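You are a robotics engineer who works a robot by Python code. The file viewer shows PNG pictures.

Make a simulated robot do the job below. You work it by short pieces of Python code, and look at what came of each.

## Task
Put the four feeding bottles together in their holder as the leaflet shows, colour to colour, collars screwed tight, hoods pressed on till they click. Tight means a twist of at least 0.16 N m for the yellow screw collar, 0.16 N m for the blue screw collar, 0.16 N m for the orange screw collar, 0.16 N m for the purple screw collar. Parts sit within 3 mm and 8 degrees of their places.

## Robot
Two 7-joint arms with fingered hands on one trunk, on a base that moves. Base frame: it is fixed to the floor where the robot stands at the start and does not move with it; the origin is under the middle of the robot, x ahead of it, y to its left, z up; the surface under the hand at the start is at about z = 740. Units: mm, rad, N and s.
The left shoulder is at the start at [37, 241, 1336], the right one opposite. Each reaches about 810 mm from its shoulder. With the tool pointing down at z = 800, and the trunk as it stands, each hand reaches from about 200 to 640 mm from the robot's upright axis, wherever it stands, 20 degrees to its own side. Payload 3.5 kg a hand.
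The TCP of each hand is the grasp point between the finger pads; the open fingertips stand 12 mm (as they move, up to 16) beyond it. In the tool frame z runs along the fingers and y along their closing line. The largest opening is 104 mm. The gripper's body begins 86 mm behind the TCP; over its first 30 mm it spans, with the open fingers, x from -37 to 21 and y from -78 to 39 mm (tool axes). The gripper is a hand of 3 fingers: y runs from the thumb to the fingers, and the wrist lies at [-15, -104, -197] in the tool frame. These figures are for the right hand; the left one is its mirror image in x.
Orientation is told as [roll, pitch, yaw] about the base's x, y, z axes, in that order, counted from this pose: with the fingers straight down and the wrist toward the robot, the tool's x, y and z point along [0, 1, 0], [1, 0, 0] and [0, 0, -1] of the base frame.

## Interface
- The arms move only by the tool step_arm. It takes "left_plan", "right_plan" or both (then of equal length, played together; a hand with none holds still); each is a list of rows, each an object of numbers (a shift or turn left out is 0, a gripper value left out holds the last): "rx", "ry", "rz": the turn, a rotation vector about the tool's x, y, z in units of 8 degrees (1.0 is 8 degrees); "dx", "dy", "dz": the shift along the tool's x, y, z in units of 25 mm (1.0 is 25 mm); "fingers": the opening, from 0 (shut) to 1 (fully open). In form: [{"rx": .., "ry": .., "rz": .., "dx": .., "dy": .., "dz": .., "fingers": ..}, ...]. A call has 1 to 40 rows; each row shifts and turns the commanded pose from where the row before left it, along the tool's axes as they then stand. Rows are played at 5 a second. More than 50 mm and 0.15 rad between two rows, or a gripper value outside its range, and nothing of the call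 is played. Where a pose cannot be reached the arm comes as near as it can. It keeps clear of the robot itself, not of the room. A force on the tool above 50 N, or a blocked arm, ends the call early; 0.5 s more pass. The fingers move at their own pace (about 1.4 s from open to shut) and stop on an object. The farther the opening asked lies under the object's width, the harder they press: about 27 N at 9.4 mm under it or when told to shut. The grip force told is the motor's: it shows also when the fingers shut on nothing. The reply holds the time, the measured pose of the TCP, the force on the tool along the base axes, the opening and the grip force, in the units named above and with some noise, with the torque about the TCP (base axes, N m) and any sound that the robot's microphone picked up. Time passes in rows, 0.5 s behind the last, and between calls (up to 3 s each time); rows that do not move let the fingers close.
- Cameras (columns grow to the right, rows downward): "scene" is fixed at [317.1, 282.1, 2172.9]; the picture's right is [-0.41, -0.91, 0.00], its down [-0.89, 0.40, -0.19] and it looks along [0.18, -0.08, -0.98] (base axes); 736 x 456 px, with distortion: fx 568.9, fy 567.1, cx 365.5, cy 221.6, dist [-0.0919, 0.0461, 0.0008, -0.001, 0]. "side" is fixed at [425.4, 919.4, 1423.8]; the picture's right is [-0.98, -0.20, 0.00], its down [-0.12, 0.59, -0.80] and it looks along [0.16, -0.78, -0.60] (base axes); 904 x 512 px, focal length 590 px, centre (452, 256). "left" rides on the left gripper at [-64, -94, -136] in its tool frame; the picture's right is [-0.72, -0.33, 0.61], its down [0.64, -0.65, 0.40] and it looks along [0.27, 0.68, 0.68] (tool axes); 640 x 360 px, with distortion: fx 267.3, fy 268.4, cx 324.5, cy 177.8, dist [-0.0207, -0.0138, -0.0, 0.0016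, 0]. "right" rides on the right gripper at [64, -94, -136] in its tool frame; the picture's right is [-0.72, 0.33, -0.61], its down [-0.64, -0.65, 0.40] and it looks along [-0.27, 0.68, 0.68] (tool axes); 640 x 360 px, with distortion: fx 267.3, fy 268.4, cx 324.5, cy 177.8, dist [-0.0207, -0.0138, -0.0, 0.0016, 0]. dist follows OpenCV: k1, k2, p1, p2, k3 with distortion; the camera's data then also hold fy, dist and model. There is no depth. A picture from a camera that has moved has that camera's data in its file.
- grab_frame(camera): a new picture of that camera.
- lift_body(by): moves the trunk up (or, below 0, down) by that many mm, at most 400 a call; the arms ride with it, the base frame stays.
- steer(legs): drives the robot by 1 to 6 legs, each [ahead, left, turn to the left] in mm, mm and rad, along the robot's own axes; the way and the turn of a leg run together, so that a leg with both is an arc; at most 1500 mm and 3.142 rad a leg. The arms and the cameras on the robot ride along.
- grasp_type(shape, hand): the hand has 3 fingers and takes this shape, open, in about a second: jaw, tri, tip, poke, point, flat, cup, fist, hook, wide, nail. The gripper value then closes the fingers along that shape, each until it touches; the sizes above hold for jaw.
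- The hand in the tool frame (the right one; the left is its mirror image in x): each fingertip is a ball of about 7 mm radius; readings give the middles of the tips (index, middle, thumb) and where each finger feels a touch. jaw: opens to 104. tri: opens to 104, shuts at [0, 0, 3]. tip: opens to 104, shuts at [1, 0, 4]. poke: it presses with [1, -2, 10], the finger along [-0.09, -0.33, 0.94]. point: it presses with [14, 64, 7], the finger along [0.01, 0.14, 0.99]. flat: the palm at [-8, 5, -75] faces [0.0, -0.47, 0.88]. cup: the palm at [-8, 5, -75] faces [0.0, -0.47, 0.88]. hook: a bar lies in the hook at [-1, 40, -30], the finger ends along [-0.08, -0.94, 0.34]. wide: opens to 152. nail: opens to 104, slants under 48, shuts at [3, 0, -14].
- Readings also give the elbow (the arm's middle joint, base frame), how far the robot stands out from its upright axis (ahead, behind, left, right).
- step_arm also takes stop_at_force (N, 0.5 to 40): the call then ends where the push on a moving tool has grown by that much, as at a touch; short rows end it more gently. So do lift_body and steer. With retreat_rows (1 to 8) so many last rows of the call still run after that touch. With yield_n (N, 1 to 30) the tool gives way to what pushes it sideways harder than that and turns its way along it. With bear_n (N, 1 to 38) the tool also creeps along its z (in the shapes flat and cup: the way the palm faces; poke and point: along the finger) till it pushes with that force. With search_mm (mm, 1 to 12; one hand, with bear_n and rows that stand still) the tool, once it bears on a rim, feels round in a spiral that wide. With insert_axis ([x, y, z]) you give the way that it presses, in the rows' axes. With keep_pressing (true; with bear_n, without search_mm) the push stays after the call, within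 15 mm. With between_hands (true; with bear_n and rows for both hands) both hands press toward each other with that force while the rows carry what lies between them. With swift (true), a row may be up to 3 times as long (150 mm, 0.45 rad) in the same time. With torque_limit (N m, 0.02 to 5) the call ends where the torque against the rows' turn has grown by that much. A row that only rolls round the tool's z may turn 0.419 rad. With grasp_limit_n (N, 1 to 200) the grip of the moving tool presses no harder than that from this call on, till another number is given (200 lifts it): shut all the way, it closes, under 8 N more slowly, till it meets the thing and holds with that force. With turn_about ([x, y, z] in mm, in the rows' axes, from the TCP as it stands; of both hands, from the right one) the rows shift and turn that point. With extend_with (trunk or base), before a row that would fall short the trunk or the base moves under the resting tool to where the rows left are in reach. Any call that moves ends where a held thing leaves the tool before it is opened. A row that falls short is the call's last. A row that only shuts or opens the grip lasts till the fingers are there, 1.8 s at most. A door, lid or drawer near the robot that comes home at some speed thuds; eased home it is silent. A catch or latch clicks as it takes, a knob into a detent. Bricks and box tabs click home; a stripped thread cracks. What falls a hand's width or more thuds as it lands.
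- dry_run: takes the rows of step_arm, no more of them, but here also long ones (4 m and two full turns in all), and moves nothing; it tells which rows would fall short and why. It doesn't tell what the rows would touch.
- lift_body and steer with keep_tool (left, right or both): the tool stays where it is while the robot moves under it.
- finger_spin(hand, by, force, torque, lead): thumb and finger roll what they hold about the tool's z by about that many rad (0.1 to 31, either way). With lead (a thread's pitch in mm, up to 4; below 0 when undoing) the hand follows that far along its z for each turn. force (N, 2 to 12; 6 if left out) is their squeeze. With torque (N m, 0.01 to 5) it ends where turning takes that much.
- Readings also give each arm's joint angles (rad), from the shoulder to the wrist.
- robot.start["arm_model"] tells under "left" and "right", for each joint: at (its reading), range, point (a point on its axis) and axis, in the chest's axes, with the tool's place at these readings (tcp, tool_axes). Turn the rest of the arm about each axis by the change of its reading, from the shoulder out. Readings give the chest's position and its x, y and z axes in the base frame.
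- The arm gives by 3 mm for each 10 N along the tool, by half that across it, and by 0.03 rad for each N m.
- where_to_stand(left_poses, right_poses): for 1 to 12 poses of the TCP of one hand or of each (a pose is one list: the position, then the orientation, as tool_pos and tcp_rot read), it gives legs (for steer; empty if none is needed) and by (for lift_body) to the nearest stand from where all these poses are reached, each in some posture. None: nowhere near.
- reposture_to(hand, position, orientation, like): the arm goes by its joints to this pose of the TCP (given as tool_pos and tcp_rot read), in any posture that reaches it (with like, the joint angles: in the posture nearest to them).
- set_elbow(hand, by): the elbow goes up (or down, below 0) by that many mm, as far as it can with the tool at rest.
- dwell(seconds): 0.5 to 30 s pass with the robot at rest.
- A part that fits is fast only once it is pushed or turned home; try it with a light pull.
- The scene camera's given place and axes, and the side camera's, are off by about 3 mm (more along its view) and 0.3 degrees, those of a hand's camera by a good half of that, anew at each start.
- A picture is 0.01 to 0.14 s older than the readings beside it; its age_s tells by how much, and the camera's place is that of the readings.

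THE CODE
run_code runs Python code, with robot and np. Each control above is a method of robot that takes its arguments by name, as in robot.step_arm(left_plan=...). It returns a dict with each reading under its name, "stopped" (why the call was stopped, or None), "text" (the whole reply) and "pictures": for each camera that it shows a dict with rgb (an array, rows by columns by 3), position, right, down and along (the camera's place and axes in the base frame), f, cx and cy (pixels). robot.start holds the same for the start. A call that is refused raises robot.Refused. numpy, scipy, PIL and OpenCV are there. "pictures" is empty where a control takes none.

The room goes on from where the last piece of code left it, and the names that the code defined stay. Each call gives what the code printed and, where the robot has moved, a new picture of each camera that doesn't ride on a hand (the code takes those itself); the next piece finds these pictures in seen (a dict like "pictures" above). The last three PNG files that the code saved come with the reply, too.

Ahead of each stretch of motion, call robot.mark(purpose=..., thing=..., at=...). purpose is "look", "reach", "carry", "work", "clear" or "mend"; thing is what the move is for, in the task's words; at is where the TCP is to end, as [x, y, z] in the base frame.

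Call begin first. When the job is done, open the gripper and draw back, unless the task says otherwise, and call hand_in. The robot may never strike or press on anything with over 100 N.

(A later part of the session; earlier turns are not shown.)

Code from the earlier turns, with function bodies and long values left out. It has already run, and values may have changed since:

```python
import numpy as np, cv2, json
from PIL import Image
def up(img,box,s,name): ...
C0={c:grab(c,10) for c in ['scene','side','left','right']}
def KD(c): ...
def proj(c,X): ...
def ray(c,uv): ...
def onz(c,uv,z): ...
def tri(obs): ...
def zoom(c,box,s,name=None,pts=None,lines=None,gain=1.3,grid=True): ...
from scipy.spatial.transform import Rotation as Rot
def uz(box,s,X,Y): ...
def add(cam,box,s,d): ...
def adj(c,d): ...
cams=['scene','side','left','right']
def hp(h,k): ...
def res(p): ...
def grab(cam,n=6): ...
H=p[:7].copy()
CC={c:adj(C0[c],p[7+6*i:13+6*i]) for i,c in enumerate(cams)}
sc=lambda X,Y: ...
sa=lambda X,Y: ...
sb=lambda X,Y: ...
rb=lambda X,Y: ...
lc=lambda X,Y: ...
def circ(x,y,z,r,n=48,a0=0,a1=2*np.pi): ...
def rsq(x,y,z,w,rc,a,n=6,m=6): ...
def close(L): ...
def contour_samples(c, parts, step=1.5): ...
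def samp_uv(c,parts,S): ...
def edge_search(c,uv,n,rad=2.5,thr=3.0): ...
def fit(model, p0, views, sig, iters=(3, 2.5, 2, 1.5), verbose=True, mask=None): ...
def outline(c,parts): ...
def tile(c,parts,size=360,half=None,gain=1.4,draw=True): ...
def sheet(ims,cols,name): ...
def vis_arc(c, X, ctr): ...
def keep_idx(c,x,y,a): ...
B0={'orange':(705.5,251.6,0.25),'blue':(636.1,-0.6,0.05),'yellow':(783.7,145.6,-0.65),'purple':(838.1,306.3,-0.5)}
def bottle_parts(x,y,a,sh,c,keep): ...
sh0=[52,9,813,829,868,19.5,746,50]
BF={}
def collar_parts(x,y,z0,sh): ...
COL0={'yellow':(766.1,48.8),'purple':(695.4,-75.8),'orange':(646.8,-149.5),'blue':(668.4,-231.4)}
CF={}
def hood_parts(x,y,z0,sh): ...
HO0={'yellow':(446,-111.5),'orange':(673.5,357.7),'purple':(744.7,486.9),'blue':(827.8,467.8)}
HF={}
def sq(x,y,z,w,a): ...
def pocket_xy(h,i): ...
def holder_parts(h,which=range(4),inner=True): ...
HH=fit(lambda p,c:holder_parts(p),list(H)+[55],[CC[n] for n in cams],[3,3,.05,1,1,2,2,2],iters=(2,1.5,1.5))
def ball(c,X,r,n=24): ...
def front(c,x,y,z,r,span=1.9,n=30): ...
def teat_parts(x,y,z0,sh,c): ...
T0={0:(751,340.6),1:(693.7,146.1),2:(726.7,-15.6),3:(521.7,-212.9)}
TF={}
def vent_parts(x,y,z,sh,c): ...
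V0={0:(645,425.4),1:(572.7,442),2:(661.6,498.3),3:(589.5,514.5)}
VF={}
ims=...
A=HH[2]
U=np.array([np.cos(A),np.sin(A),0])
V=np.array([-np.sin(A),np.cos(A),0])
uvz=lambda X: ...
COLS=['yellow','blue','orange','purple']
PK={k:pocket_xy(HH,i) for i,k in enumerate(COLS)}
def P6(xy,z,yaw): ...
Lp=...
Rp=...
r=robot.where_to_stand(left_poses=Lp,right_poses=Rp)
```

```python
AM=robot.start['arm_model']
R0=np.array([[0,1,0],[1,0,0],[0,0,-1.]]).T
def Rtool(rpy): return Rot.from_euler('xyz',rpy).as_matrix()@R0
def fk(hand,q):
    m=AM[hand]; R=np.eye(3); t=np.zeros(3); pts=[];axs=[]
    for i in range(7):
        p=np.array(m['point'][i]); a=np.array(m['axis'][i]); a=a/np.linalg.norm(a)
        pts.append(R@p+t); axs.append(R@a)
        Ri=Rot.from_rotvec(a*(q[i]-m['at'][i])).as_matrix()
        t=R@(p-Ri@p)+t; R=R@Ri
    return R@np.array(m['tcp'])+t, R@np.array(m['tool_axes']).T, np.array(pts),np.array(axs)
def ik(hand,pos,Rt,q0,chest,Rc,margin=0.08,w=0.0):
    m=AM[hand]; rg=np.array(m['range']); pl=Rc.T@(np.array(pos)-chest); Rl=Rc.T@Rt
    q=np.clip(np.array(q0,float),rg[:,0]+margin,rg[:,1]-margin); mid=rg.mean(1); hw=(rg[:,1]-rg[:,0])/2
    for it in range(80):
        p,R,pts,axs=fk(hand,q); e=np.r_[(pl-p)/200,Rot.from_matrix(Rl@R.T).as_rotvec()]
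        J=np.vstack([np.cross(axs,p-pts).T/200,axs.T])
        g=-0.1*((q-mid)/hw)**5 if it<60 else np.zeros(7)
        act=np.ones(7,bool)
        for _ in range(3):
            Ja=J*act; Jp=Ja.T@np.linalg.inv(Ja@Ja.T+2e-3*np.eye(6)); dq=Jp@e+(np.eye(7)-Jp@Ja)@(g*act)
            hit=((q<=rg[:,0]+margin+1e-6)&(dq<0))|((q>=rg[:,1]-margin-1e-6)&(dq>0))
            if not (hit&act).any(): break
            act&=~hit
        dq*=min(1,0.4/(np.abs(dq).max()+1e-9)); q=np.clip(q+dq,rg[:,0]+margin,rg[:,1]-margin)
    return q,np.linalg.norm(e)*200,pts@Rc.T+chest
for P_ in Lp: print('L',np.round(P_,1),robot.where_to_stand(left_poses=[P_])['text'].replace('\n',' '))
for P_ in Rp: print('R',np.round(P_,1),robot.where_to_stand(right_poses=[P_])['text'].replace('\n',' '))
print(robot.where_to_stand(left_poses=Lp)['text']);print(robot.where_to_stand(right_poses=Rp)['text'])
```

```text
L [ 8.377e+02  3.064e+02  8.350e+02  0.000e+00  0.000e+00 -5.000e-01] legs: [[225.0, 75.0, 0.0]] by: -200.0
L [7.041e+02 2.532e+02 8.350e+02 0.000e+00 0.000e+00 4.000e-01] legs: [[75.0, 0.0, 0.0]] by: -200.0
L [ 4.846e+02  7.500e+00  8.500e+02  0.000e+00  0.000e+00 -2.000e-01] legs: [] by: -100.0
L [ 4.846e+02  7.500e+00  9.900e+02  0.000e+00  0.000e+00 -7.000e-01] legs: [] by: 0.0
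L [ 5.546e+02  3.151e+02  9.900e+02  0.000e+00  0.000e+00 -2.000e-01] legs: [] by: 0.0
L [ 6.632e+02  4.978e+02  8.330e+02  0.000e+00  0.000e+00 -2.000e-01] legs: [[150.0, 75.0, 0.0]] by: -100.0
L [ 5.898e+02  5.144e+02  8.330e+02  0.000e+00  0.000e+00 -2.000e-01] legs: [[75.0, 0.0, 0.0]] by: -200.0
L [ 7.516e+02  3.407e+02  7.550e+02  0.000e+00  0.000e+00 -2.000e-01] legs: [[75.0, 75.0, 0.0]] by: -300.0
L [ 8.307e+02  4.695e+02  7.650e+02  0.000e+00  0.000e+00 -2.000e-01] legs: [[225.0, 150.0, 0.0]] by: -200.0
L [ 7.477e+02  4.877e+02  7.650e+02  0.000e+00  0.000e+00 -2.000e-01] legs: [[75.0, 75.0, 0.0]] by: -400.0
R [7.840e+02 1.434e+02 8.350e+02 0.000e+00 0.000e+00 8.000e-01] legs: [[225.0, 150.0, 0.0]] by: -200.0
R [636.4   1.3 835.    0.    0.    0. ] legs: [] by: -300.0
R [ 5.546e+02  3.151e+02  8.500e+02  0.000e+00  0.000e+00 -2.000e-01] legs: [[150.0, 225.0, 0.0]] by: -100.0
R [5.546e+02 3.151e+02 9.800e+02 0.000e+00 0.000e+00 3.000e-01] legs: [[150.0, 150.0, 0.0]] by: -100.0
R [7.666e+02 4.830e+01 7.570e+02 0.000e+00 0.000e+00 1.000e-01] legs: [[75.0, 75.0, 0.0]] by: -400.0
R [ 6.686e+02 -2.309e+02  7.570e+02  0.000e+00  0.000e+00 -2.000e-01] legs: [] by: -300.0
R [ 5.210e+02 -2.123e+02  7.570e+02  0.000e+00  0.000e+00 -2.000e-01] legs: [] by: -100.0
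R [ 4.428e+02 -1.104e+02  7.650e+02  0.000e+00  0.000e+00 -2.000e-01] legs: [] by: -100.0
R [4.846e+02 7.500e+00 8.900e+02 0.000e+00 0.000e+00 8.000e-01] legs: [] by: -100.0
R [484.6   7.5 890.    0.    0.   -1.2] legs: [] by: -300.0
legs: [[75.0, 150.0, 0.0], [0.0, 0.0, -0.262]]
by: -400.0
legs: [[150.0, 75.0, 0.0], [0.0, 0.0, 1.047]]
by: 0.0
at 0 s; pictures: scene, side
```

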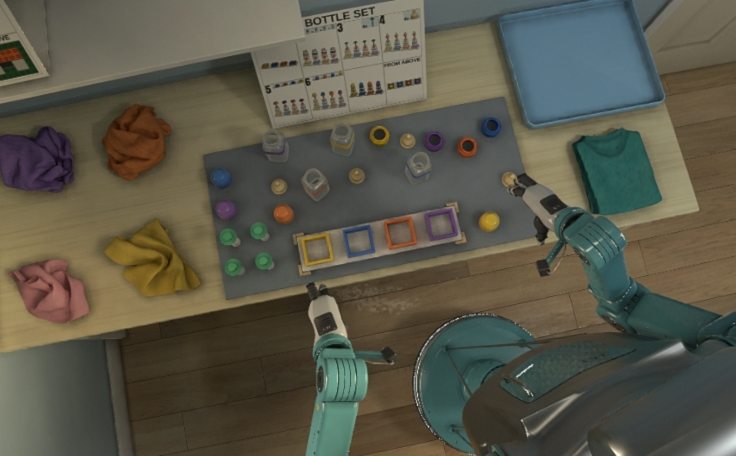

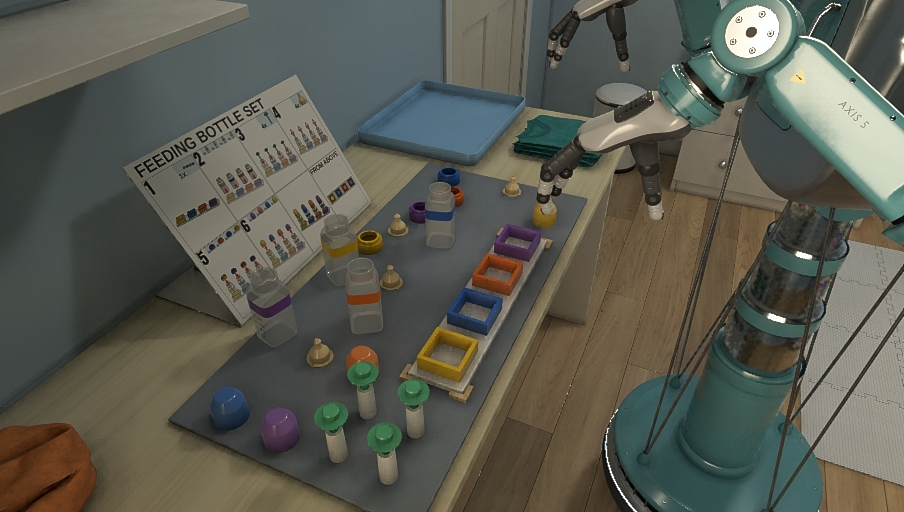

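```python
def virt(P_,u,v):
    X=np.array(P_[:3]); a=np.dot(X[:2],U[:2])-u; l=np.dot(X[:2],V[:2])-v
    return [float(a-1.7),float(l-2),P_[2],0,0,float(P_[5]-A)]
Lp=[P6(BF['purple'],835,-0.49),P6(BF['orange'],835,0.35-1.57),P6(PK['purple'],850,A-1.57),P6(PK['purple'],990,A-0.9),P6(PK['yellow'],990,A-0.4),P6(PK['orange'],990,A-0.8),P6(VF[3],833,A),P6(TF[0],755,A),P6(HF['blue'],765,A),P6(HF['purple'],765,A)]
Rp=[P6(BF['yellow'],835,0.83),P6(BF['blue'],835,0.04),P6(PK['yellow'],850,A+1.57),P6(PK['yellow'],980,A+0.9),P6(CF['yellow'],757,A+0.3),P6(CF['blue'],757,A),P6(TF[3],757,A),P6(HF['yellow'],765,A),P6(PK['purple'],890,A+1.4),P6(PK['purple'],890,A-0.2),P6(PK['yellow'],890,A+0.2),P6(PK['yellow'],890,A+1.8)]
for u in (60,90,120):
    print(u,'both',robot.where_to_stand(left_poses=[virt(q,u,272) for q in Lp],right_poses=[virt(q,u,272) for q in Rp])['text'].replace('\n',' '))
    print(u,'L',robot.where_to_stand(left_poses=[virt(q,u,272) for q in Lp])['text'].replace('\n',' '))
    print(u,'R',robot.where_to_stand(right_poses=[virt(q,u,272) for q in Rp])['text'].replace('\n',' '))
u=110
for P_ in Lp: print('L',np.round(virt(P_,u,272),1),robot.where_to_stand(left_poses=[virt(P_,u,272)])['text'].replace('\n',' '))
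for P_ in Rp: print('R',np.round(virt(P_,u,272),1),robot.where_to_stand(right_poses=[virt(P_,u,272)])['text'].replace('\n',' '))
for uv in [(742,130),(760,190),(652,455),(735,140),(605,450)]:
    p_,d_=ray(CC['side'],uv); print(uv,(p_+d_*(0-p_[1])/d_[1]).round(0))
```

```text
60 both legs: None by: None
60 L legs: [[0.0, -150.0, 0.0]] by: -400.0
60 R legs: [[75.0, -75.0, 0.0], [0.0, 0.0, 1.047]] by: 0.0
90 both legs: None by: None
90 L legs: [[-75.0, 0.0, 0.0]] by: -400.0
90 R legs: [[75.0, -75.0, 0.0], [0.0, 0.0, 1.047]] by: 0.0
120 both legs: None by: None
120 L legs: [[-75.0, -75.0, 0.0]] by: -400.0
120 R legs: [[75.0, 0.0, 0.0], [0.0, 0.0, 0.524]] by: 0.0
L [ 6.371e+02  2.106e+02  8.350e+02  0.000e+00  0.000e+00 -3.000e-01] legs: [] by: -200.0
L [518.7 129.1 835.    0.    0.   -1. ] legs: [] by: -100.0
L [ 359.2 -159.1  850.     0.     0.    -1.6] legs: [[75.0, -75.0, 0.0]] by: 0.0
L [ 3.592e+02 -1.591e+02  9.900e+02  0.000e+00  0.000e+00 -9.000e-01] legs: [[0.0, -75.0, 0.0]] by: 0.0
L [ 3.592e+02  1.563e+02  9.900e+02  0.000e+00  0.000e+00 -4.000e-01] legs: [] by: 0.0
L [ 3.592e+02 -5.400e+01  9.900e+02  0.000e+00  0.000e+00 -8.000e-01] legs: [] by: 0.0
L [349.3 358.4 833.    0.    0.    0. ] legs: [] by: 0.0
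L [545.6 225.  755.    0.    0.    0. ] legs: [] by: -200.0
L [594.2 368.1 765.    0.    0.    0. ] legs: [] by: -200.0
L [509.1 367.5 765.    0.    0.    0. ] legs: [] by: -100.0
R [620.9  39.8 835.    0.    0.    1.1] legs: [[75.0, 0.0, 0.0]] by: -200.0
R [ 5.085e+02 -1.315e+02  8.350e+02  0.000e+00  0.000e+00  3.000e-01] legs: [] by: -100.0
R [359.2 156.3 850.    0.    0.    1.6] legs: [] by: -100.0
R [3.592e+02 1.563e+02 9.800e+02 0.000e+00 0.000e+00 9.000e-01] legs: [] by: 0.0
R [ 6.251e+02 -5.680e+01  7.570e+02  0.000e+00  0.000e+00  3.000e-01] legs: [] by: -300.0
R [ 591.4 -350.8  757.     0.     0.     0. ] legs: [] by: -200.0
R [ 443.4 -365.5  757.     0.     0.     0. ] legs: [] by: -100.0
R [ 344.5 -283.4  765.     0.     0.     0. ] legs: [] by: 0.0
R [ 359.2 -159.1  890.     0.     0.     1.4] legs: [] by: 0.0
R [ 3.592e+02 -1.591e+02  8.900e+02  0.000e+00  0.000e+00 -2.000e-01] legs: [] by: 0.0
R [3.592e+02 1.563e+02 8.900e+02 0.000e+00 0.000e+00 2.000e-01] legs: [] by: -100.0
R [359.2 156.3 890.    0.    0.    1.8] legs: [] by: -200.0
(742, 130) [ 153.    0. 1026.]
(760, 190) [ 97.   0. 925.]
(652, 455) [123.   0. 185.]
(735, 140) [ 158.    0. 1008.]
(605, 450) [232.   0. 174.]
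at 0 s; pictures: scene, side
```

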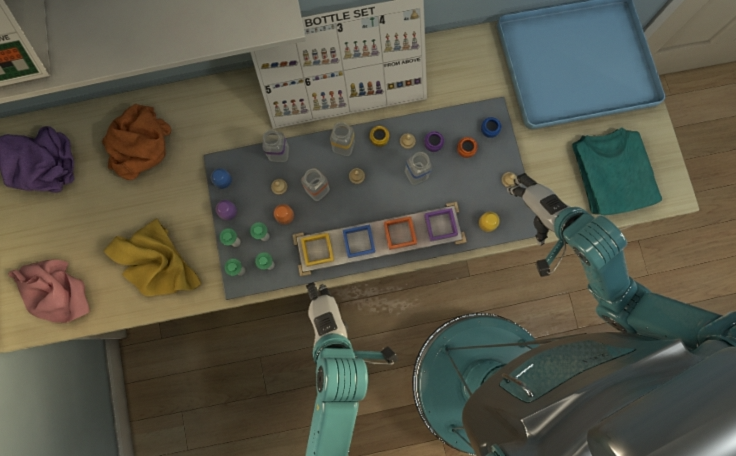

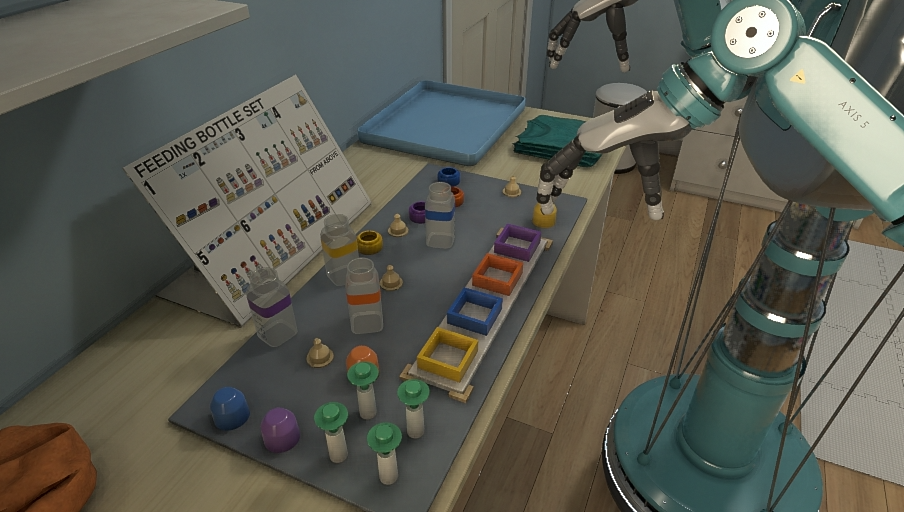

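```python
def wts(L=None,R=None,u=110,v=185):
    kw={}
    if L: kw['left_poses']=[virt(q,u,v) for q in L]
    if R: kw['right_poses']=[virt(q,u,v) for q in R]
    return robot.where_to_stand(**kw)['text'].replace('\n',' ')
far=P6(BF['purple'],835,-0.49)
for u,v in ((110,185),(125,185),(110,150)):
  print(u,v,'far',wts([far],u=u,v=v))
  for nm,q in [('yb',P6(BF['yellow'],838,-0.74)),('ob',P6(BF['orange'],838,0.35)),('bb',P6(BF['blue'],838,0.04)),('pp0',P6(PK['purple'],850,A)),('pp90',P6(PK['purple'],850,A-1.57)),('pphi',P6(PK['purple'],990,A-0.6)),('pphi0',P6(PK['purple'],990,A)),('op',P6(PK['orange'],990,A)),('v3',P6(VF[3],930,A)),('hb',P6(HF['blue'],765,A+0.2)),('cy',P6(CF['yellow'],757,A-0.3))]:
    print('  ',nm,wts([far,q],u=u,v=v))
  for nm,q in [('Rt2',P6(TF[2],757,A+0.3)),('Rcp',P6(CF['purple'],757,A+0.2)),('Ro',P6(PK['orange'],890,A+1.6)),('Ro',P6(PK['orange'],890,A-0.2)),('Rb',P6(PK['blue'],890,A+1.4)),('Rb',P6(PK['blue'],890,A+0.2))]:
    print('  ',nm,wts([far],[q],u=u,v=v))
```

```text
110 185 far legs: [[75.0, 0.0, 0.0]] by: -100.0
   yb legs: [[75.0, 0.0, 0.0]] by: -100.0
   ob legs: [[75.0, 0.0, 0.0]] by: -100.0
   bb legs: [] by: -300.0
   pp0 legs: [[0.0, 0.0, -0.262]] by: -200.0
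   pp90 legs: [[75.0, 0.0, 0.0]] by: -100.0
   pphi legs: [] by: -300.0
   pphi0 legs: [[0.0, 0.0, -0.262]] by: -200.0
   op legs: [] by: -200.0
   v3 legs: [[75.0, 0.0, 0.0]] by: -100.0
   hb legs: [] by: -300.0
   cy legs: [] by: -300.0
   Rt2 legs: [] by: -300.0
   Rcp legs: [[75.0, 0.0, 0.0]] by: -100.0
   Ro legs: [[75.0, 0.0, 0.0]] by: -100.0
   Ro legs: [] by: -300.0
   Rb legs: [[75.0, 0.0, 0.0]] by: -100.0
   Rb legs: [] by: -300.0
125 185 far legs: [] by: -200.0
   yb legs: [] by: -200.0
   ob legs: [] by: -200.0
   bb legs: [[75.0, 0.0, 0.0]] by: -100.0
   pp0 legs: [[0.0, 0.0, -0.262]] by: -100.0
   pp90 legs: [] by: -200.0
   pphi legs: [[0.0, 0.0, -0.262]] by: -100.0
   pphi0 legs: [[0.0, 0.0, -0.262]] by: -100.0
   op legs: [] by: -200.0
   v3 legs: [] by: -200.0
   hb legs: [] by: -200.0
   cy legs: [] by: -300.0
   Rt2 legs: [] by: -200.0
   Rcp legs: [] by: -200.0
   Ro legs: [] by: -200.0
   Ro legs: [] by: -300.0
   Rb legs: [] by: -200.0
   Rb legs: [] by: -200.0
110 150 far legs: [] by: -300.0
   yb legs: [] by: -300.0
   ob legs: [] by: -300.0
   bb legs: [] by: -300.0
   pp0 legs: [] by: -300.0
   pp90 legs: [[75.0, 75.0, 0.0]] by: -100.0
   pphi legs: [] by: -300.0
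   pphi0 legs: [[0.0, 0.0, -0.262]] by: -200.0
   op legs: [[0.0, 75.0, 0.0]] by: -200.0
   v3 legs: [] by: -300.0
   hb legs: [] by: -300.0
   cy legs: [] by: -300.0
   Rt2 legs: [] by: -300.0
   Rcp legs: [] by: -300.0
   Ro legs: [] by: -300.0
   Ro legs: [] by: -300.0
   Rb legs: [] by: -300.0
   Rb legs: [] by: -300.0
at 0 s; pictures: scene, side
```

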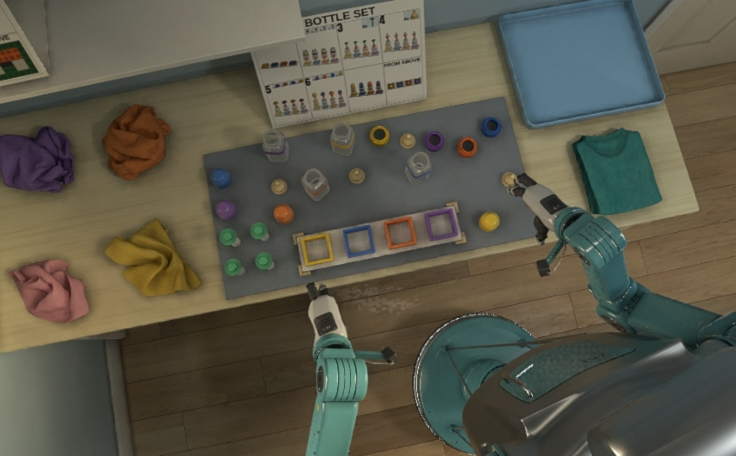

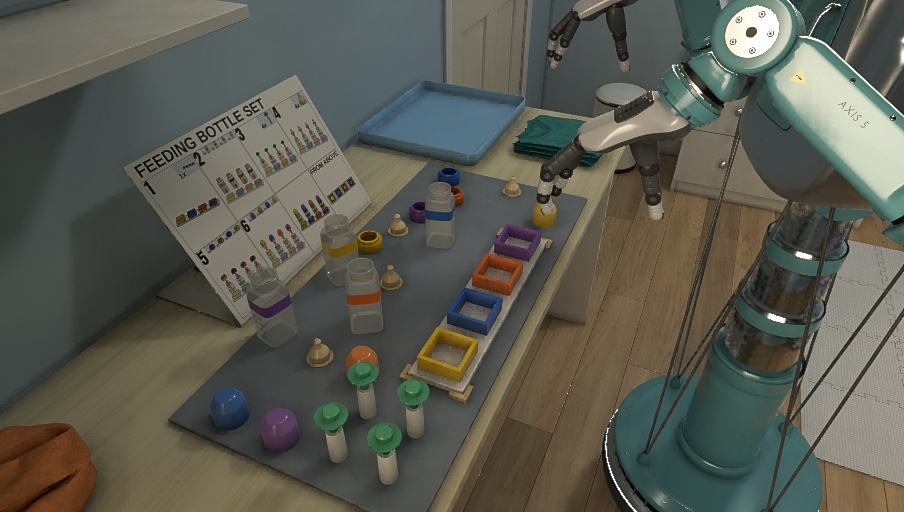

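```python
ST=dict(robot.start)
def show(r,hands=('left','right')):
    global ST
    ST.update({k:v for k,v in r.items() if k!='pictures'})
    s=f"t={r.get('clock')} stopped={r['stopped']}"
    for h in hands:
        s+=f"\n {h}: pos {r[h+'_tool_pos']} rot {r[h+'_tcp_rot']} F {r[h+'_contact_force']} T {r[h+'_wrist_torque']} gap {r[h+'_finger_gap']} grip {r[h+'_grip_force']} tips {r[h+'_fingertips']} q {r[h+'_joint angles']} elbow {r[h+'_elbow']}"
    known=('left_','right_','clock','trunk travel','robot x','stands out','chest')
    for ln in r['text'].split('\n'):
        if not ln.startswith(known) or 'touch' in ln.split(':')[0] or 'mean' in ln.split(':')[0]: s+='\n  > '+ln
    print(s)
def W(u,v,z): return U*u+V*v+np.array([0,0,z])
def leg_to(u,v,head):
    x,y,h=ST['robot x, y, heading']; d=W(u,v,0)[:2]-[x,y]; c,s=np.cos(h),np.sin(h); d=np.array([c*d[0]+s*d[1],-s*d[0]+c*d[1]]); th=head-h
    k=1 if abs(th)<1e-4 else (th/2)/np.sin(th/2); c,s=np.cos(-th/2),np.sin(-th/2)
    return [float(k*(c*d[0]-s*d[1])),float(k*(s*d[0]+c*d[1])),float(th)]
lg=leg_to(115,175,A); print(lg)
robot.mark(purpose='reach',thing='orange feeding bottle',at=[float(BF['orange'][0]),float(BF['orange'][1]),838.])
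r=robot.steer(legs=[lg]); print(r['text']); show(r)
print(uvz(np.array(r['robot x, y, heading'][:2])))
C1={c:grab(c,6) for c in cams}
Image.fromarray(np.vstack([C1['left']['rgb'],C1['right']['rgb']])).resize((1280,1440),Image.LANCZOS).save('a.png')
```

```text
[135.2295350481904, 163.84427387759536, -0.2197486134403172]
clock: 2.0
left_tool_pos: [589.2, 393.4, 1069.9]
left_tcp_rot: [-0.001, -0.002, -0.22]
left_contact_force: [-0.1, 0.5, -0.3]
left_wrist_torque: [-0.02, 0.03, 0.01]
left_finger_gap: 103.8
left_grip_force: 0.0
left_shape: jaw
left_fingertips: [[-5.7, 58.4, 2.9], [11.0, 59.5, 3.8], [0.0, -59.0, 1.7]]
left_joint angles: [-0.031, 0.895, 0.124, 2.398, 0.724, -1.52, 0.552]
left_elbow: [305.8, 603.2, 1147.1]
right_tool_pos: [518.9, -32.4, 1081.8]
right_tcp_rot: [0.0, 0.0, -0.218]
right_contact_force: [0.8, 0.2, -0.2]
right_wrist_torque: [0.03, -0.01, 0.0]
right_finger_gap: 103.5
right_grip_force: 0.2
right_shape: jaw
right_fingertips: [[6.8, 58.2, 3.8], [-10.8, 58.9, 4.4], [-0.2, -59.2, 2.4]]
right_joint angles: [0.349, -0.079, -0.475, 2.293, -0.244, -2.005, 0.325]
right_elbow: [254.9, -83.1, 1057.4]
trunk travel left (down, up): [-431.0, 323.0]
robot x, y, heading: [150.4, 146.5, -0.222]
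stands out: [474.0, 240.0, 556.0, 297.0]
chest position: [169.3, 145.1, 1337.5]
chest axes: [[0.975, -0.2173, -0.0473], [0.2175, 0.9761, -0.0004], [0.0463, -0.0099, 0.9989]]
t=2.0 stopped=None
 left: pos [589.2, 393.4, 1069.9] rot [-0.001, -0.002, -0.22] F [-0.1, 0.5, -0.3] T [-0.02, 0.03, 0.01] gap 103.8 grip 0.0 tips [[-5.7, 58.4, 2.9], [11.0, 59.5, 3.8], [0.0, -59.0, 1.7]] q [-0.031, 0.895, 0.124, 2.398, 0.724, -1.52, 0.552] elbow [305.8, 603.2, 1147.1]
 right: pos [518.9, -32.4, 1081.8] rot [0.0, 0.0, -0.218] F [0.8, 0.2, -0.2] T [0.03, -0.01, 0.0] gap 103.5 grip 0.2 tips [[6.8, 58.2, 3.8], [-10.8, 58.9, 4.4], [-0.2, -59.2, 2.4]] q [0.349, -0.079, -0.475, 2.293, -0.244, -2.005, 0.325] elbow [254.9, -83.1, 1057.4]
[114.1 176.2]
at 2 s; pictures: scene, side, a.png
```

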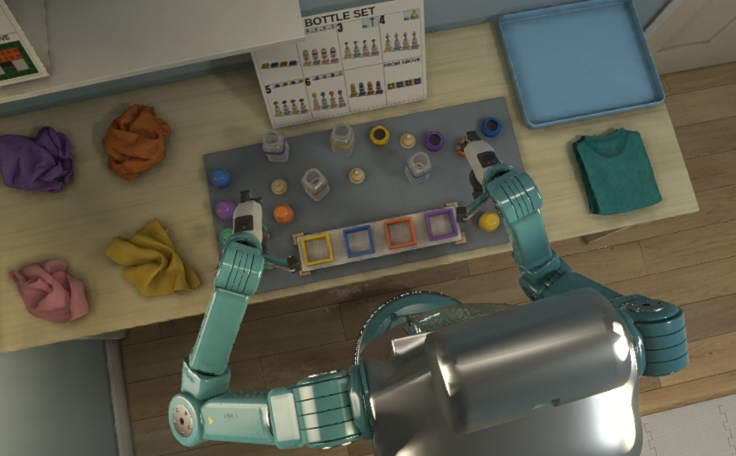

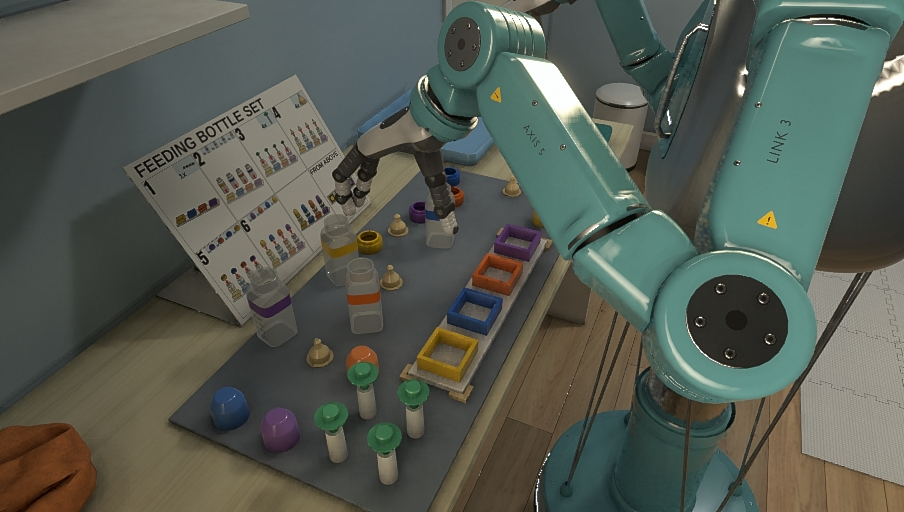

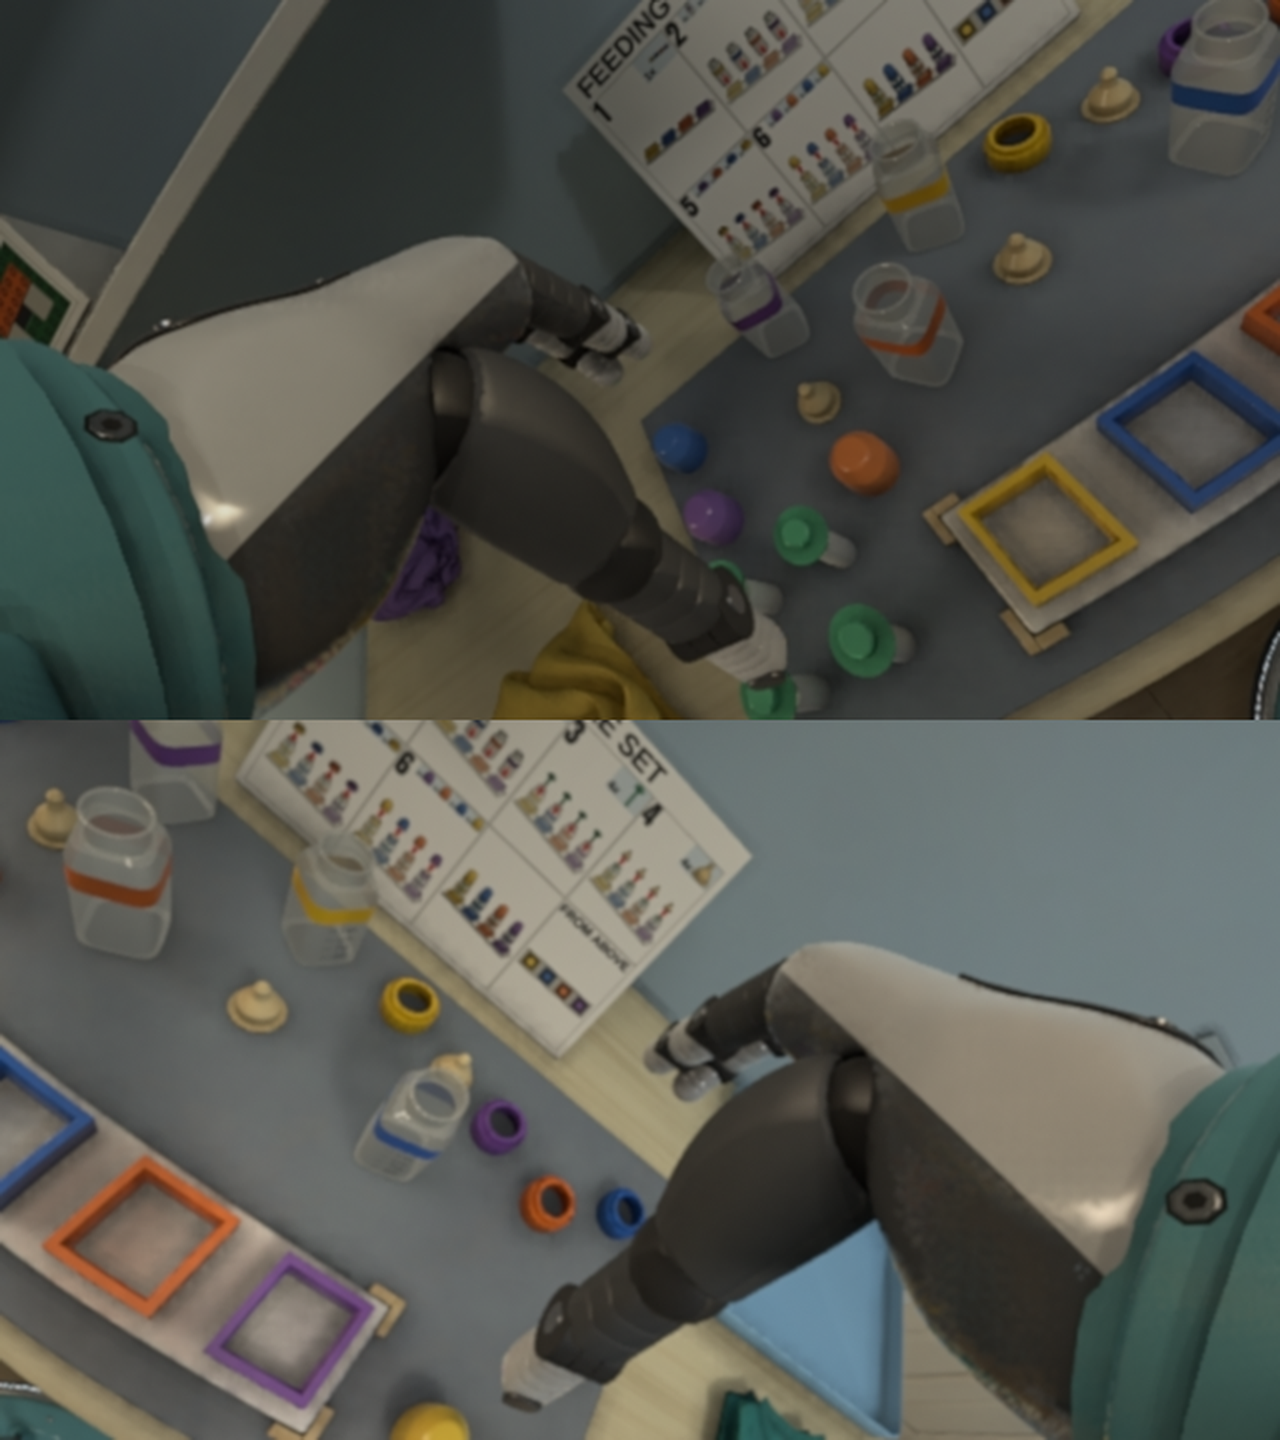

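```python
from scipy.spatial.transform import Slerp
def meas(h): return np.array(ST[h+'_tool_pos'],float),Rtool(ST[h+'_tcp_rot'])
CMD={h:(meas(h)[0],Rtool([0,0,ST['robot x, y, heading'][2]])) for h in ('left','right')}
FING={'left':1.0,'right':1.0}
def RY(yaw): return Rtool([0,0,yaw])
def traj(start,wps,f0,vmax=42.,wmax=0.14,acc=14.,blend=45.,vend=6.,n=None):
    # wps: list of (pos, R or yaw, fingers or None). returns list of (pos,R,f), one a row
    P=[np.array(start[0],float)];Rs=[start[1]];F=[f0]
    for w in wps:
        P.append(np.array(w[0],float)); Rs.append(Rs[-1] if w[1] is None else (RY(w[1]) if np.isscalar(w[1]) else w[1])); F.append(F[-1] if len(w)<3 or w[2] is None else w[2])
    rv=[np.zeros(3)]
    for R in Rs[1:]:
        v=Rot.from_matrix(R@Rs[0].T).as_rotvec(); rv.append(v)
    X=np.c_[np.array(P),np.array(rv)*vmax/wmax]; X=np.c_[X,np.array(F)]
    pts=[X[0]]
    for i in range(1,len(X)-1):
        a=np.linalg.norm((X[i]-X[i-1])[:3]); b=np.linalg.norm((X[i+1]-X[i])[:3])
        bl=blend[i-1] if hasattr(blend,'__len__') else blend
        ta=min(0.5 if i>1 else 0.8,bl/max(a,1e-6)); tb=min(0.5 if i<len(X)-2 else 0.8,bl/max(b,1e-6))
        p0=X[i]+(X[i-1]-X[i])*ta; p2=X[i]+(X[i+1]-X[i])*tb
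        for t in np.linspace(0,1,15): pts.append((1-t)**2*p0+2*t*(1-t)*X[i]+t*t*p2)
    pts.append(X[-1]); pts=np.array(pts); d=np.diff(pts,axis=0)
    ds=np.maximum(np.linalg.norm(d[:,:3],axis=1),np.linalg.norm(d[:,3:6],axis=1))+1e-9; s=np.r_[0,np.cumsum(ds)]; L=s[-1]
    g=np.linspace(0,L,400); v=np.minimum.reduce([np.full(400,vmax),np.sqrt(2*acc*g+25),np.sqrt(2*acc*0.7*(L-g)+vend**2*0.25)])
    T=np.r_[0,np.cumsum(np.diff(g)/((v[1:]+v[:-1])/2))]; N=n or max(1,int(np.ceil(T[-1])))
    sk=np.interp(np.linspace(0,T[-1],N+1)[1:],T,g); Y=np.stack([np.interp(sk,s,pts[:,k]) for k in range(7)],1); Y[-1]=X[-1]
    return [(y[:3],Rot.from_rotvec(y[3:6]*wmax/vmax).as_matrix()@Rs[0],float(np.clip(y[6],0,1))) for y in Y]
def rows_of(start,tr):
    p,R=start; rows=[]
    for q,Q,f in tr:
        d=R.T@(q-p)/25; w=Rot.from_matrix(R.T@Q).as_rotvec()/np.radians(8)
        row=dict(dx=float(d[0]),dy=float(d[1]),dz=float(d[2]),rx=float(w[0]),ry=float(w[1]),rz=float(w[2]))
        if f is not None: row['fingers']=float(f)
        rows.append(row); p,R=q,Q
    return rows
def plan(left=None,right=None,hold=0,**kw):
    W_={h:w for h,w in (('left',left),('right',right)) if w is not None}
    N=max(len(traj(CMD[h],w,FING[h],**kw)) for h,w in W_.items())
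    out={h:traj(CMD[h],w,FING[h],n=N,**kw) for h,w in W_.items()}
    for h in out: out[h]+= [out[h][-1]]*hold
    return out
def dry(pl,start=None):
    r=robot.dry_run(**{h+'_plan':rows_of((start or CMD)[h],t) for h,t in pl.items()}); print('dry',len(list(pl.values())[0]),r['text']); return r
LOG=[]
def run(pl,**kw):
    r=robot.step_arm(**{h+'_plan':rows_of(CMD[h],t) for h,t in pl.items()},**kw); show(r,tuple(pl)); LOG.append({k:v for k,v in r.items() if k!='pictures'})
    for h,t in pl.items():
        FING[h]=t[-1][2] if t[-1][2] is not None else FING[h]
        p,R=meas(h); e=p-t[-1][0]; w=Rot.from_matrix(R@t[-1][1].T).as_rotvec(); print(' ',h,'meas-cmd',e.round(1),w.round(4))
        if r['stopped'] or np.linalg.norm(e)>6: CMD[h]=(p,R); print('  CMD reset')
        else: CMD[h]=(t[-1][0],t[-1][1])
    return r
def xyz(xy,z): return np.array([xy[0],xy[1],z],float)
def tcp_for(xy,z,yaw,off): # TCP so that the axis xy lies at tool offset off=(x,y)
    return xyz(xy,z)-RY(yaw)@np.array([off[0],off[1],0])
def mark(p,t,at): robot.mark(purpose=p,thing=t,at=[round(float(a),1) for a in at])
pl=plan(left=[(W(590,500,1000),A-0.6,0.76)],right=[(tcp_for(BF['blue'],930,0.04,(-1.5,0)),0.04,0.76)])
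r=dry(pl); print(r.keys())
```

```text
dry 8 every row is in reach
left fingertips at the last pose, as now bent (base frame): [[722.0, 311.0, 998.0], [735.0, 322.0, 997.0], [646.0, 401.0, 999.0]]
right fingertips at the last pose, as now bent (base frame): [[694.0, 11.0, 928.0], [696.0, -6.0, 927.0], [578.0, 0.0, 929.0]]
dict_keys(['stopped', 'text', 'every row is in reach', 'left fingertips at the last pose, as now bent (base frame)', 'right fingertips at the last pose, as now bent (base frame)', 'pictures'])
at 2 s; pictures: scene, side
```

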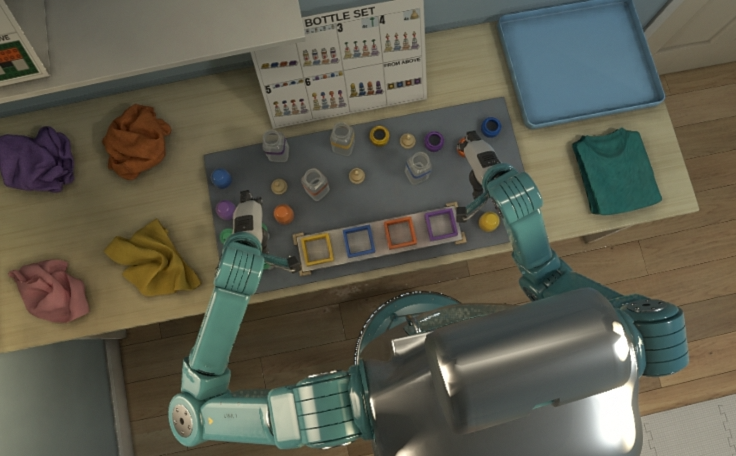

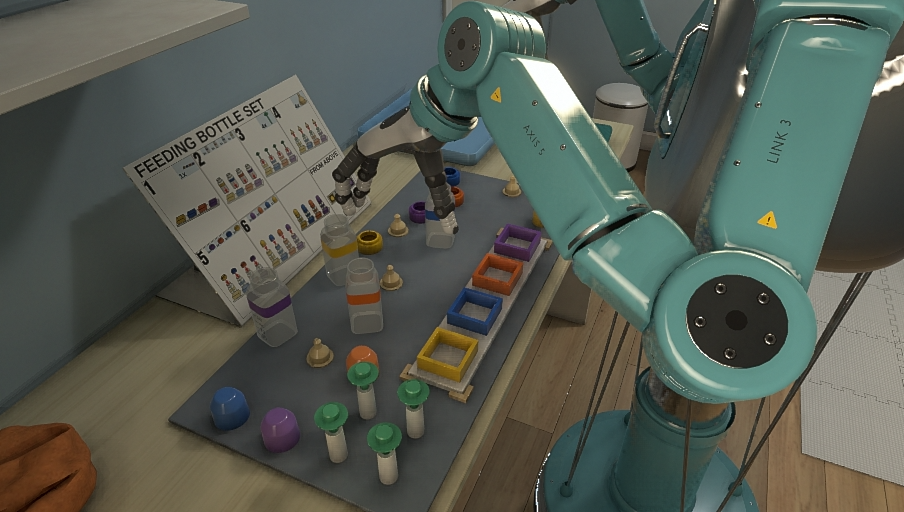

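```python
mark('reach','blue feeding bottle',pl['right'][-1][0])
r=run(pl)
C2={c:grab(c,5) for c in cams}; S2=dict(ST)
r=robot.lift_body(by=-220,keep_tool='both'); show(r); print(r['chest position'],r['chest axes'],r['trunk travel left (down, up)'],r['stands out'])
C3={c:grab(c,5) for c in cams}; S3=dict(ST)
Image.fromarray(np.vstack([C3['left']['rgb'],C3['right']['rgb']])).resize((1280,1440),Image.LANCZOS).save('a.png')
```

```text
t=4.0 stopped=None
 left: pos [686.1, 357.4, 999.5] rot [0.003, 0.001, -0.825] F [-0.3, 0.7, 0.4] T [0.0, -0.03, 0.0] gap 76.3 grip 0.1 tips [[-6.1, 42.5, 5.3], [10.4, 45.2, 3.9], [0.1, -40.4, 3.9]] q [0.375, 0.815, -0.253, 1.756, 1.065, -1.21, -0.298] elbow [382.3, 565.4, 1142.1]
 right: pos [637.9, 3.1, 930.2] rot [-0.002, 0.003, 0.043] F [-1.6, -0.2, 0.0] T [0.03, 0.0, 0.0] gap 79.9 grip 0.2 tips [[6.2, 46.7, 4.2], [-11.3, 46.6, 4.0], [-0.2, -47.5, 3.8]] q [0.579, 0.162, -0.798, 1.548, 0.157, -1.255, 0.557] elbow [295.7, -159.3, 1087.4]
  > left joints allow a turn about the tool's z of: [2.618, -4.014]
  > right joints allow a turn about the tool's z of: [1.047, -1.745]
  left meas-cmd [-0.1  0.8 -0.5] [ 0.0028 -0.0015 -0.0013]
  right meas-cmd [1.6 0.3 0.2] [-0.0021  0.0029  0.003 ]
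t=8.0 stopped=None
 left: pos [687.2, 359.2, 1000.0] rot [0.008, 0.0, -0.822] F [-1.2, 0.4, 0.4] T [0.02, 0.03, 0.0] gap 81.2 grip 0.1 tips [[-6.0, 47.1, 4.7], [11.3, 46.8, 4.4], [-0.4, -47.1, 2.5]] q [0.906, 1.004, -0.098, 2.058, 1.393, -1.703, 0.044] elbow [477.9, 580.8, 1006.1]
 right: pos [637.6, 2.5, 931.2] rot [-0.002, -0.003, 0.044] F [0.3, 0.1, 0.4] T [-0.02, 0.0, 0.0] gap 80.4 grip 0.0 tips [[6.2, 46.7, 4.2], [-11.3, 46.6, 4.0], [-0.1, -47.6, 3.4]] q [1.012, 0.079, -0.663, 2.046, 0.321, -2.012, 0.6] elbow [418.5, -163.8, 918.1]
[225.5, 133.0, 1116.4] [[0.9544, -0.2129, -0.2092], [0.2177, 0.976, 0.0], [0.2042, -0.0456, 0.9779]] [-211.0, 543.0] [580.0, 240.0, 570.0, 317.0]
at 8 s; pictures: scene, side, a.png
```

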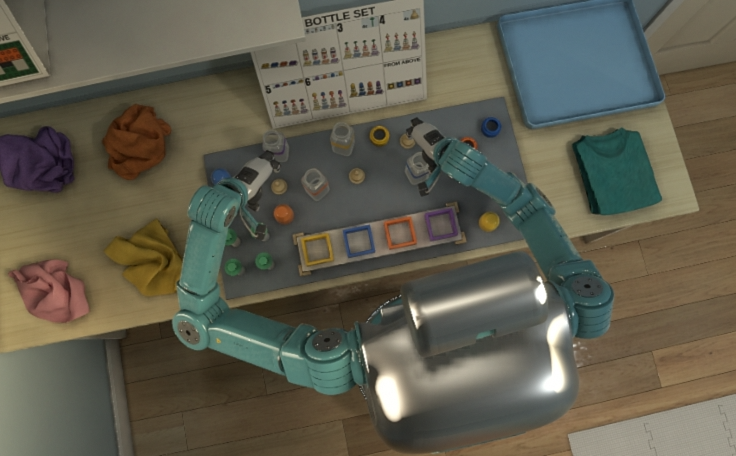

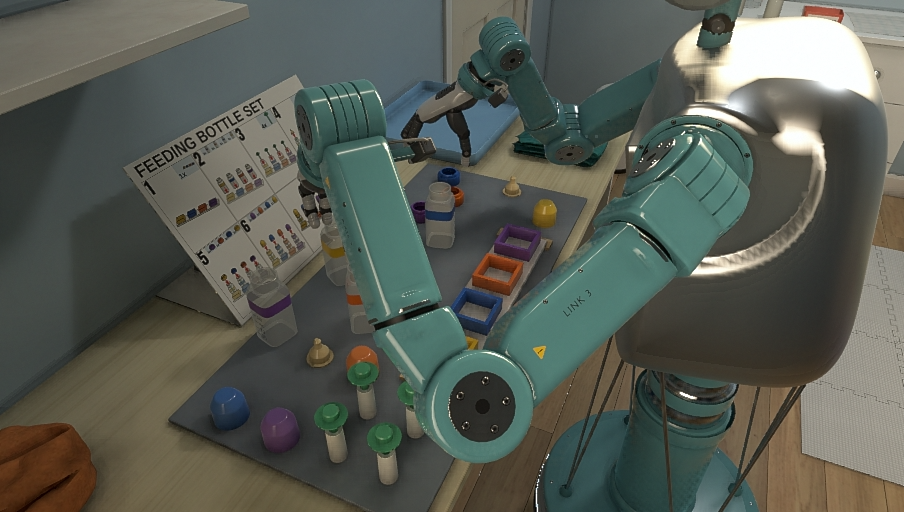

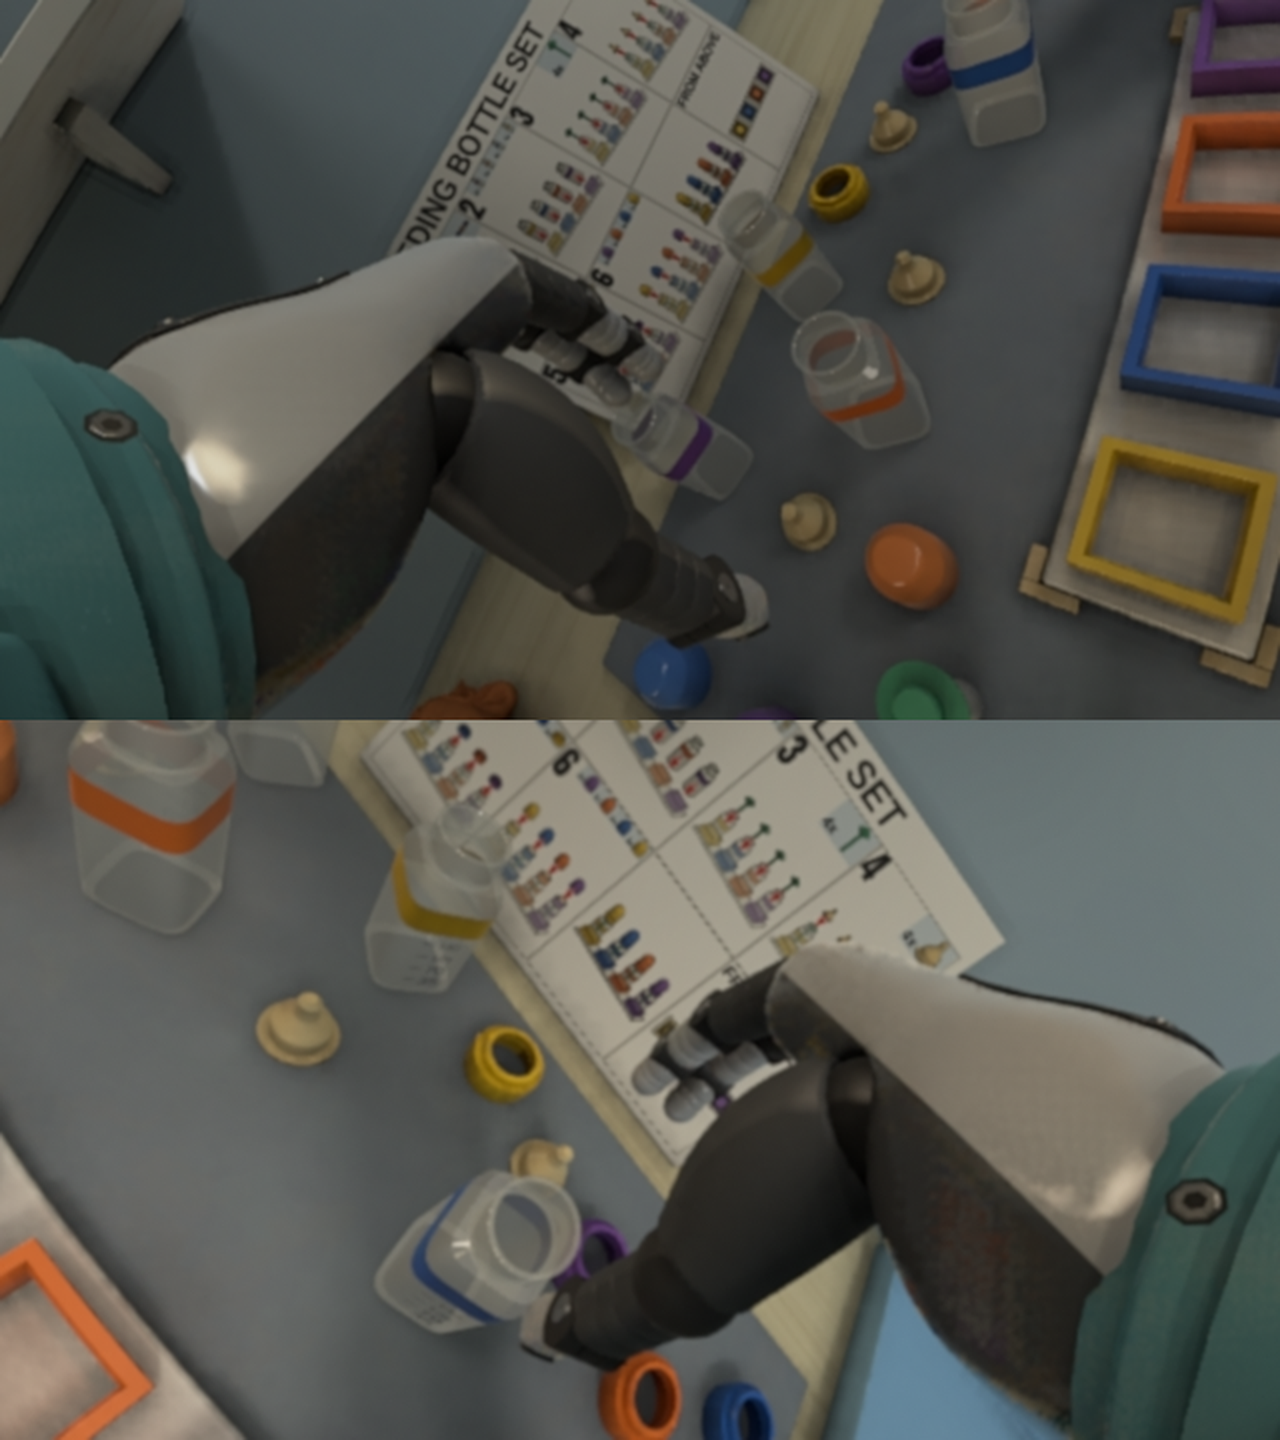

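```python
S1={'left_tool_pos':[589.2,393.4,1069.9],'left_tcp_rot':[-0.001,-0.002,-0.22],'right_tool_pos':[518.9,-32.4,1081.8],'right_tcp_rot':[0,0,-0.218]}
for h in ('left','right'):
    for C,S_ in ((C0,robot.start),(C1,S1),(C2,S2),(C3,S3)):
        R=Rtool(S_[h+'_tcp_rot']); c=C[h]
        print(h,(R.T@(c['position']-np.array(S_[h+'_tool_pos']))).round(2),(R.T@c['along']).round(4),(R.T@c['right']).round(4),c['sd'].round(2))
print(robot.grab_frame(camera='left')['text'])
print(r['text'])
```

```text
left [ -62.81  -93.66 -135.7 ] [0.2665 0.685  0.6781] [-0.718  -0.3283  0.6139] [0. 0. 0.]
left [ -62.91  -93.49 -136.42] [0.271  0.681  0.6803] [-0.7188 -0.3269  0.6137] [0. 0. 0.]
left [ -63.36  -93.22 -137.4 ] [0.2702 0.6838 0.6778] [-0.7189 -0.3251  0.6145] [0. 0. 0.]
left [ -64.3   -93.27 -137.22] [0.2666 0.6836 0.6794] [-0.7212 -0.3261  0.611 ] [0. 0. 0.]
right [  63.93  -94.63 -135.72] [-0.2655  0.6836  0.6798] [-0.7189  0.3295 -0.612 ] [0. 0. 0.]
right [  65.17  -93.71 -137.3 ] [-0.2685  0.6832  0.6789] [-0.7202  0.3257 -0.6125] [0. 0. 0.]
right [  63.03  -96.67 -135.14] [-0.269   0.6852  0.6769] [-0.7177  0.3261 -0.6152] [0. 0. 0.]
right [  65.35  -96.3  -136.12] [-0.2701  0.6819  0.6798] [-0.7201  0.3257 -0.6127] [0. 0. 0.]
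taken
clock: 8.0
left_tool_pos: [687.2, 359.2, 1000.0]
left_tcp_rot: [0.008, 0.0, -0.822]
left_contact_force: [-1.2, 0.4, 0.4]
left_wrist_torque: [0.02, 0.03, 0.0]
left_finger_gap: 81.2
left_grip_force: 0.1
left_shape: jaw
left_fingertips: [[-6.0, 47.1, 4.7], [11.3, 46.8, 4.4], [-0.4, -47.1, 2.5]]
left_joint angles: [0.906, 1.004, -0.098, 2.058, 1.393, -1.703, 0.044]
left_elbow: [477.9, 580.8, 1006.1]
right_tool_pos: [637.6, 2.5, 931.2]
right_tcp_rot: [-0.002, -0.003, 0.044]
right_contact_force: [0.3, 0.1, 0.4]
right_wrist_torque: [-0.02, 0.0, 0.0]
right_finger_gap: 80.4
right_grip_force: 0.0
right_shape: jaw
right_fingertips: [[6.2, 46.7, 4.2], [-11.3, 46.6, 4.0], [-0.1, -47.6, 3.4]]
right_joint angles: [1.012, 0.079, -0.663, 2.046, 0.321, -2.012, 0.6]
right_elbow: [418.5, -163.8, 918.1]
trunk travel left (down, up): [-211.0, 543.0]
robot x, y, heading: [150.7, 146.8, -0.222]
stands out: [580.0, 240.0, 570.0, 317.0]
chest position: [225.5, 133.0, 1116.4]
chest axes: [[0.9544, -0.2129, -0.2092], [0.2177, 0.976, 0.0], [0.2042, -0.0456, 0.9779]]
at 8 s; pictures: none, as the robot has not moved
```

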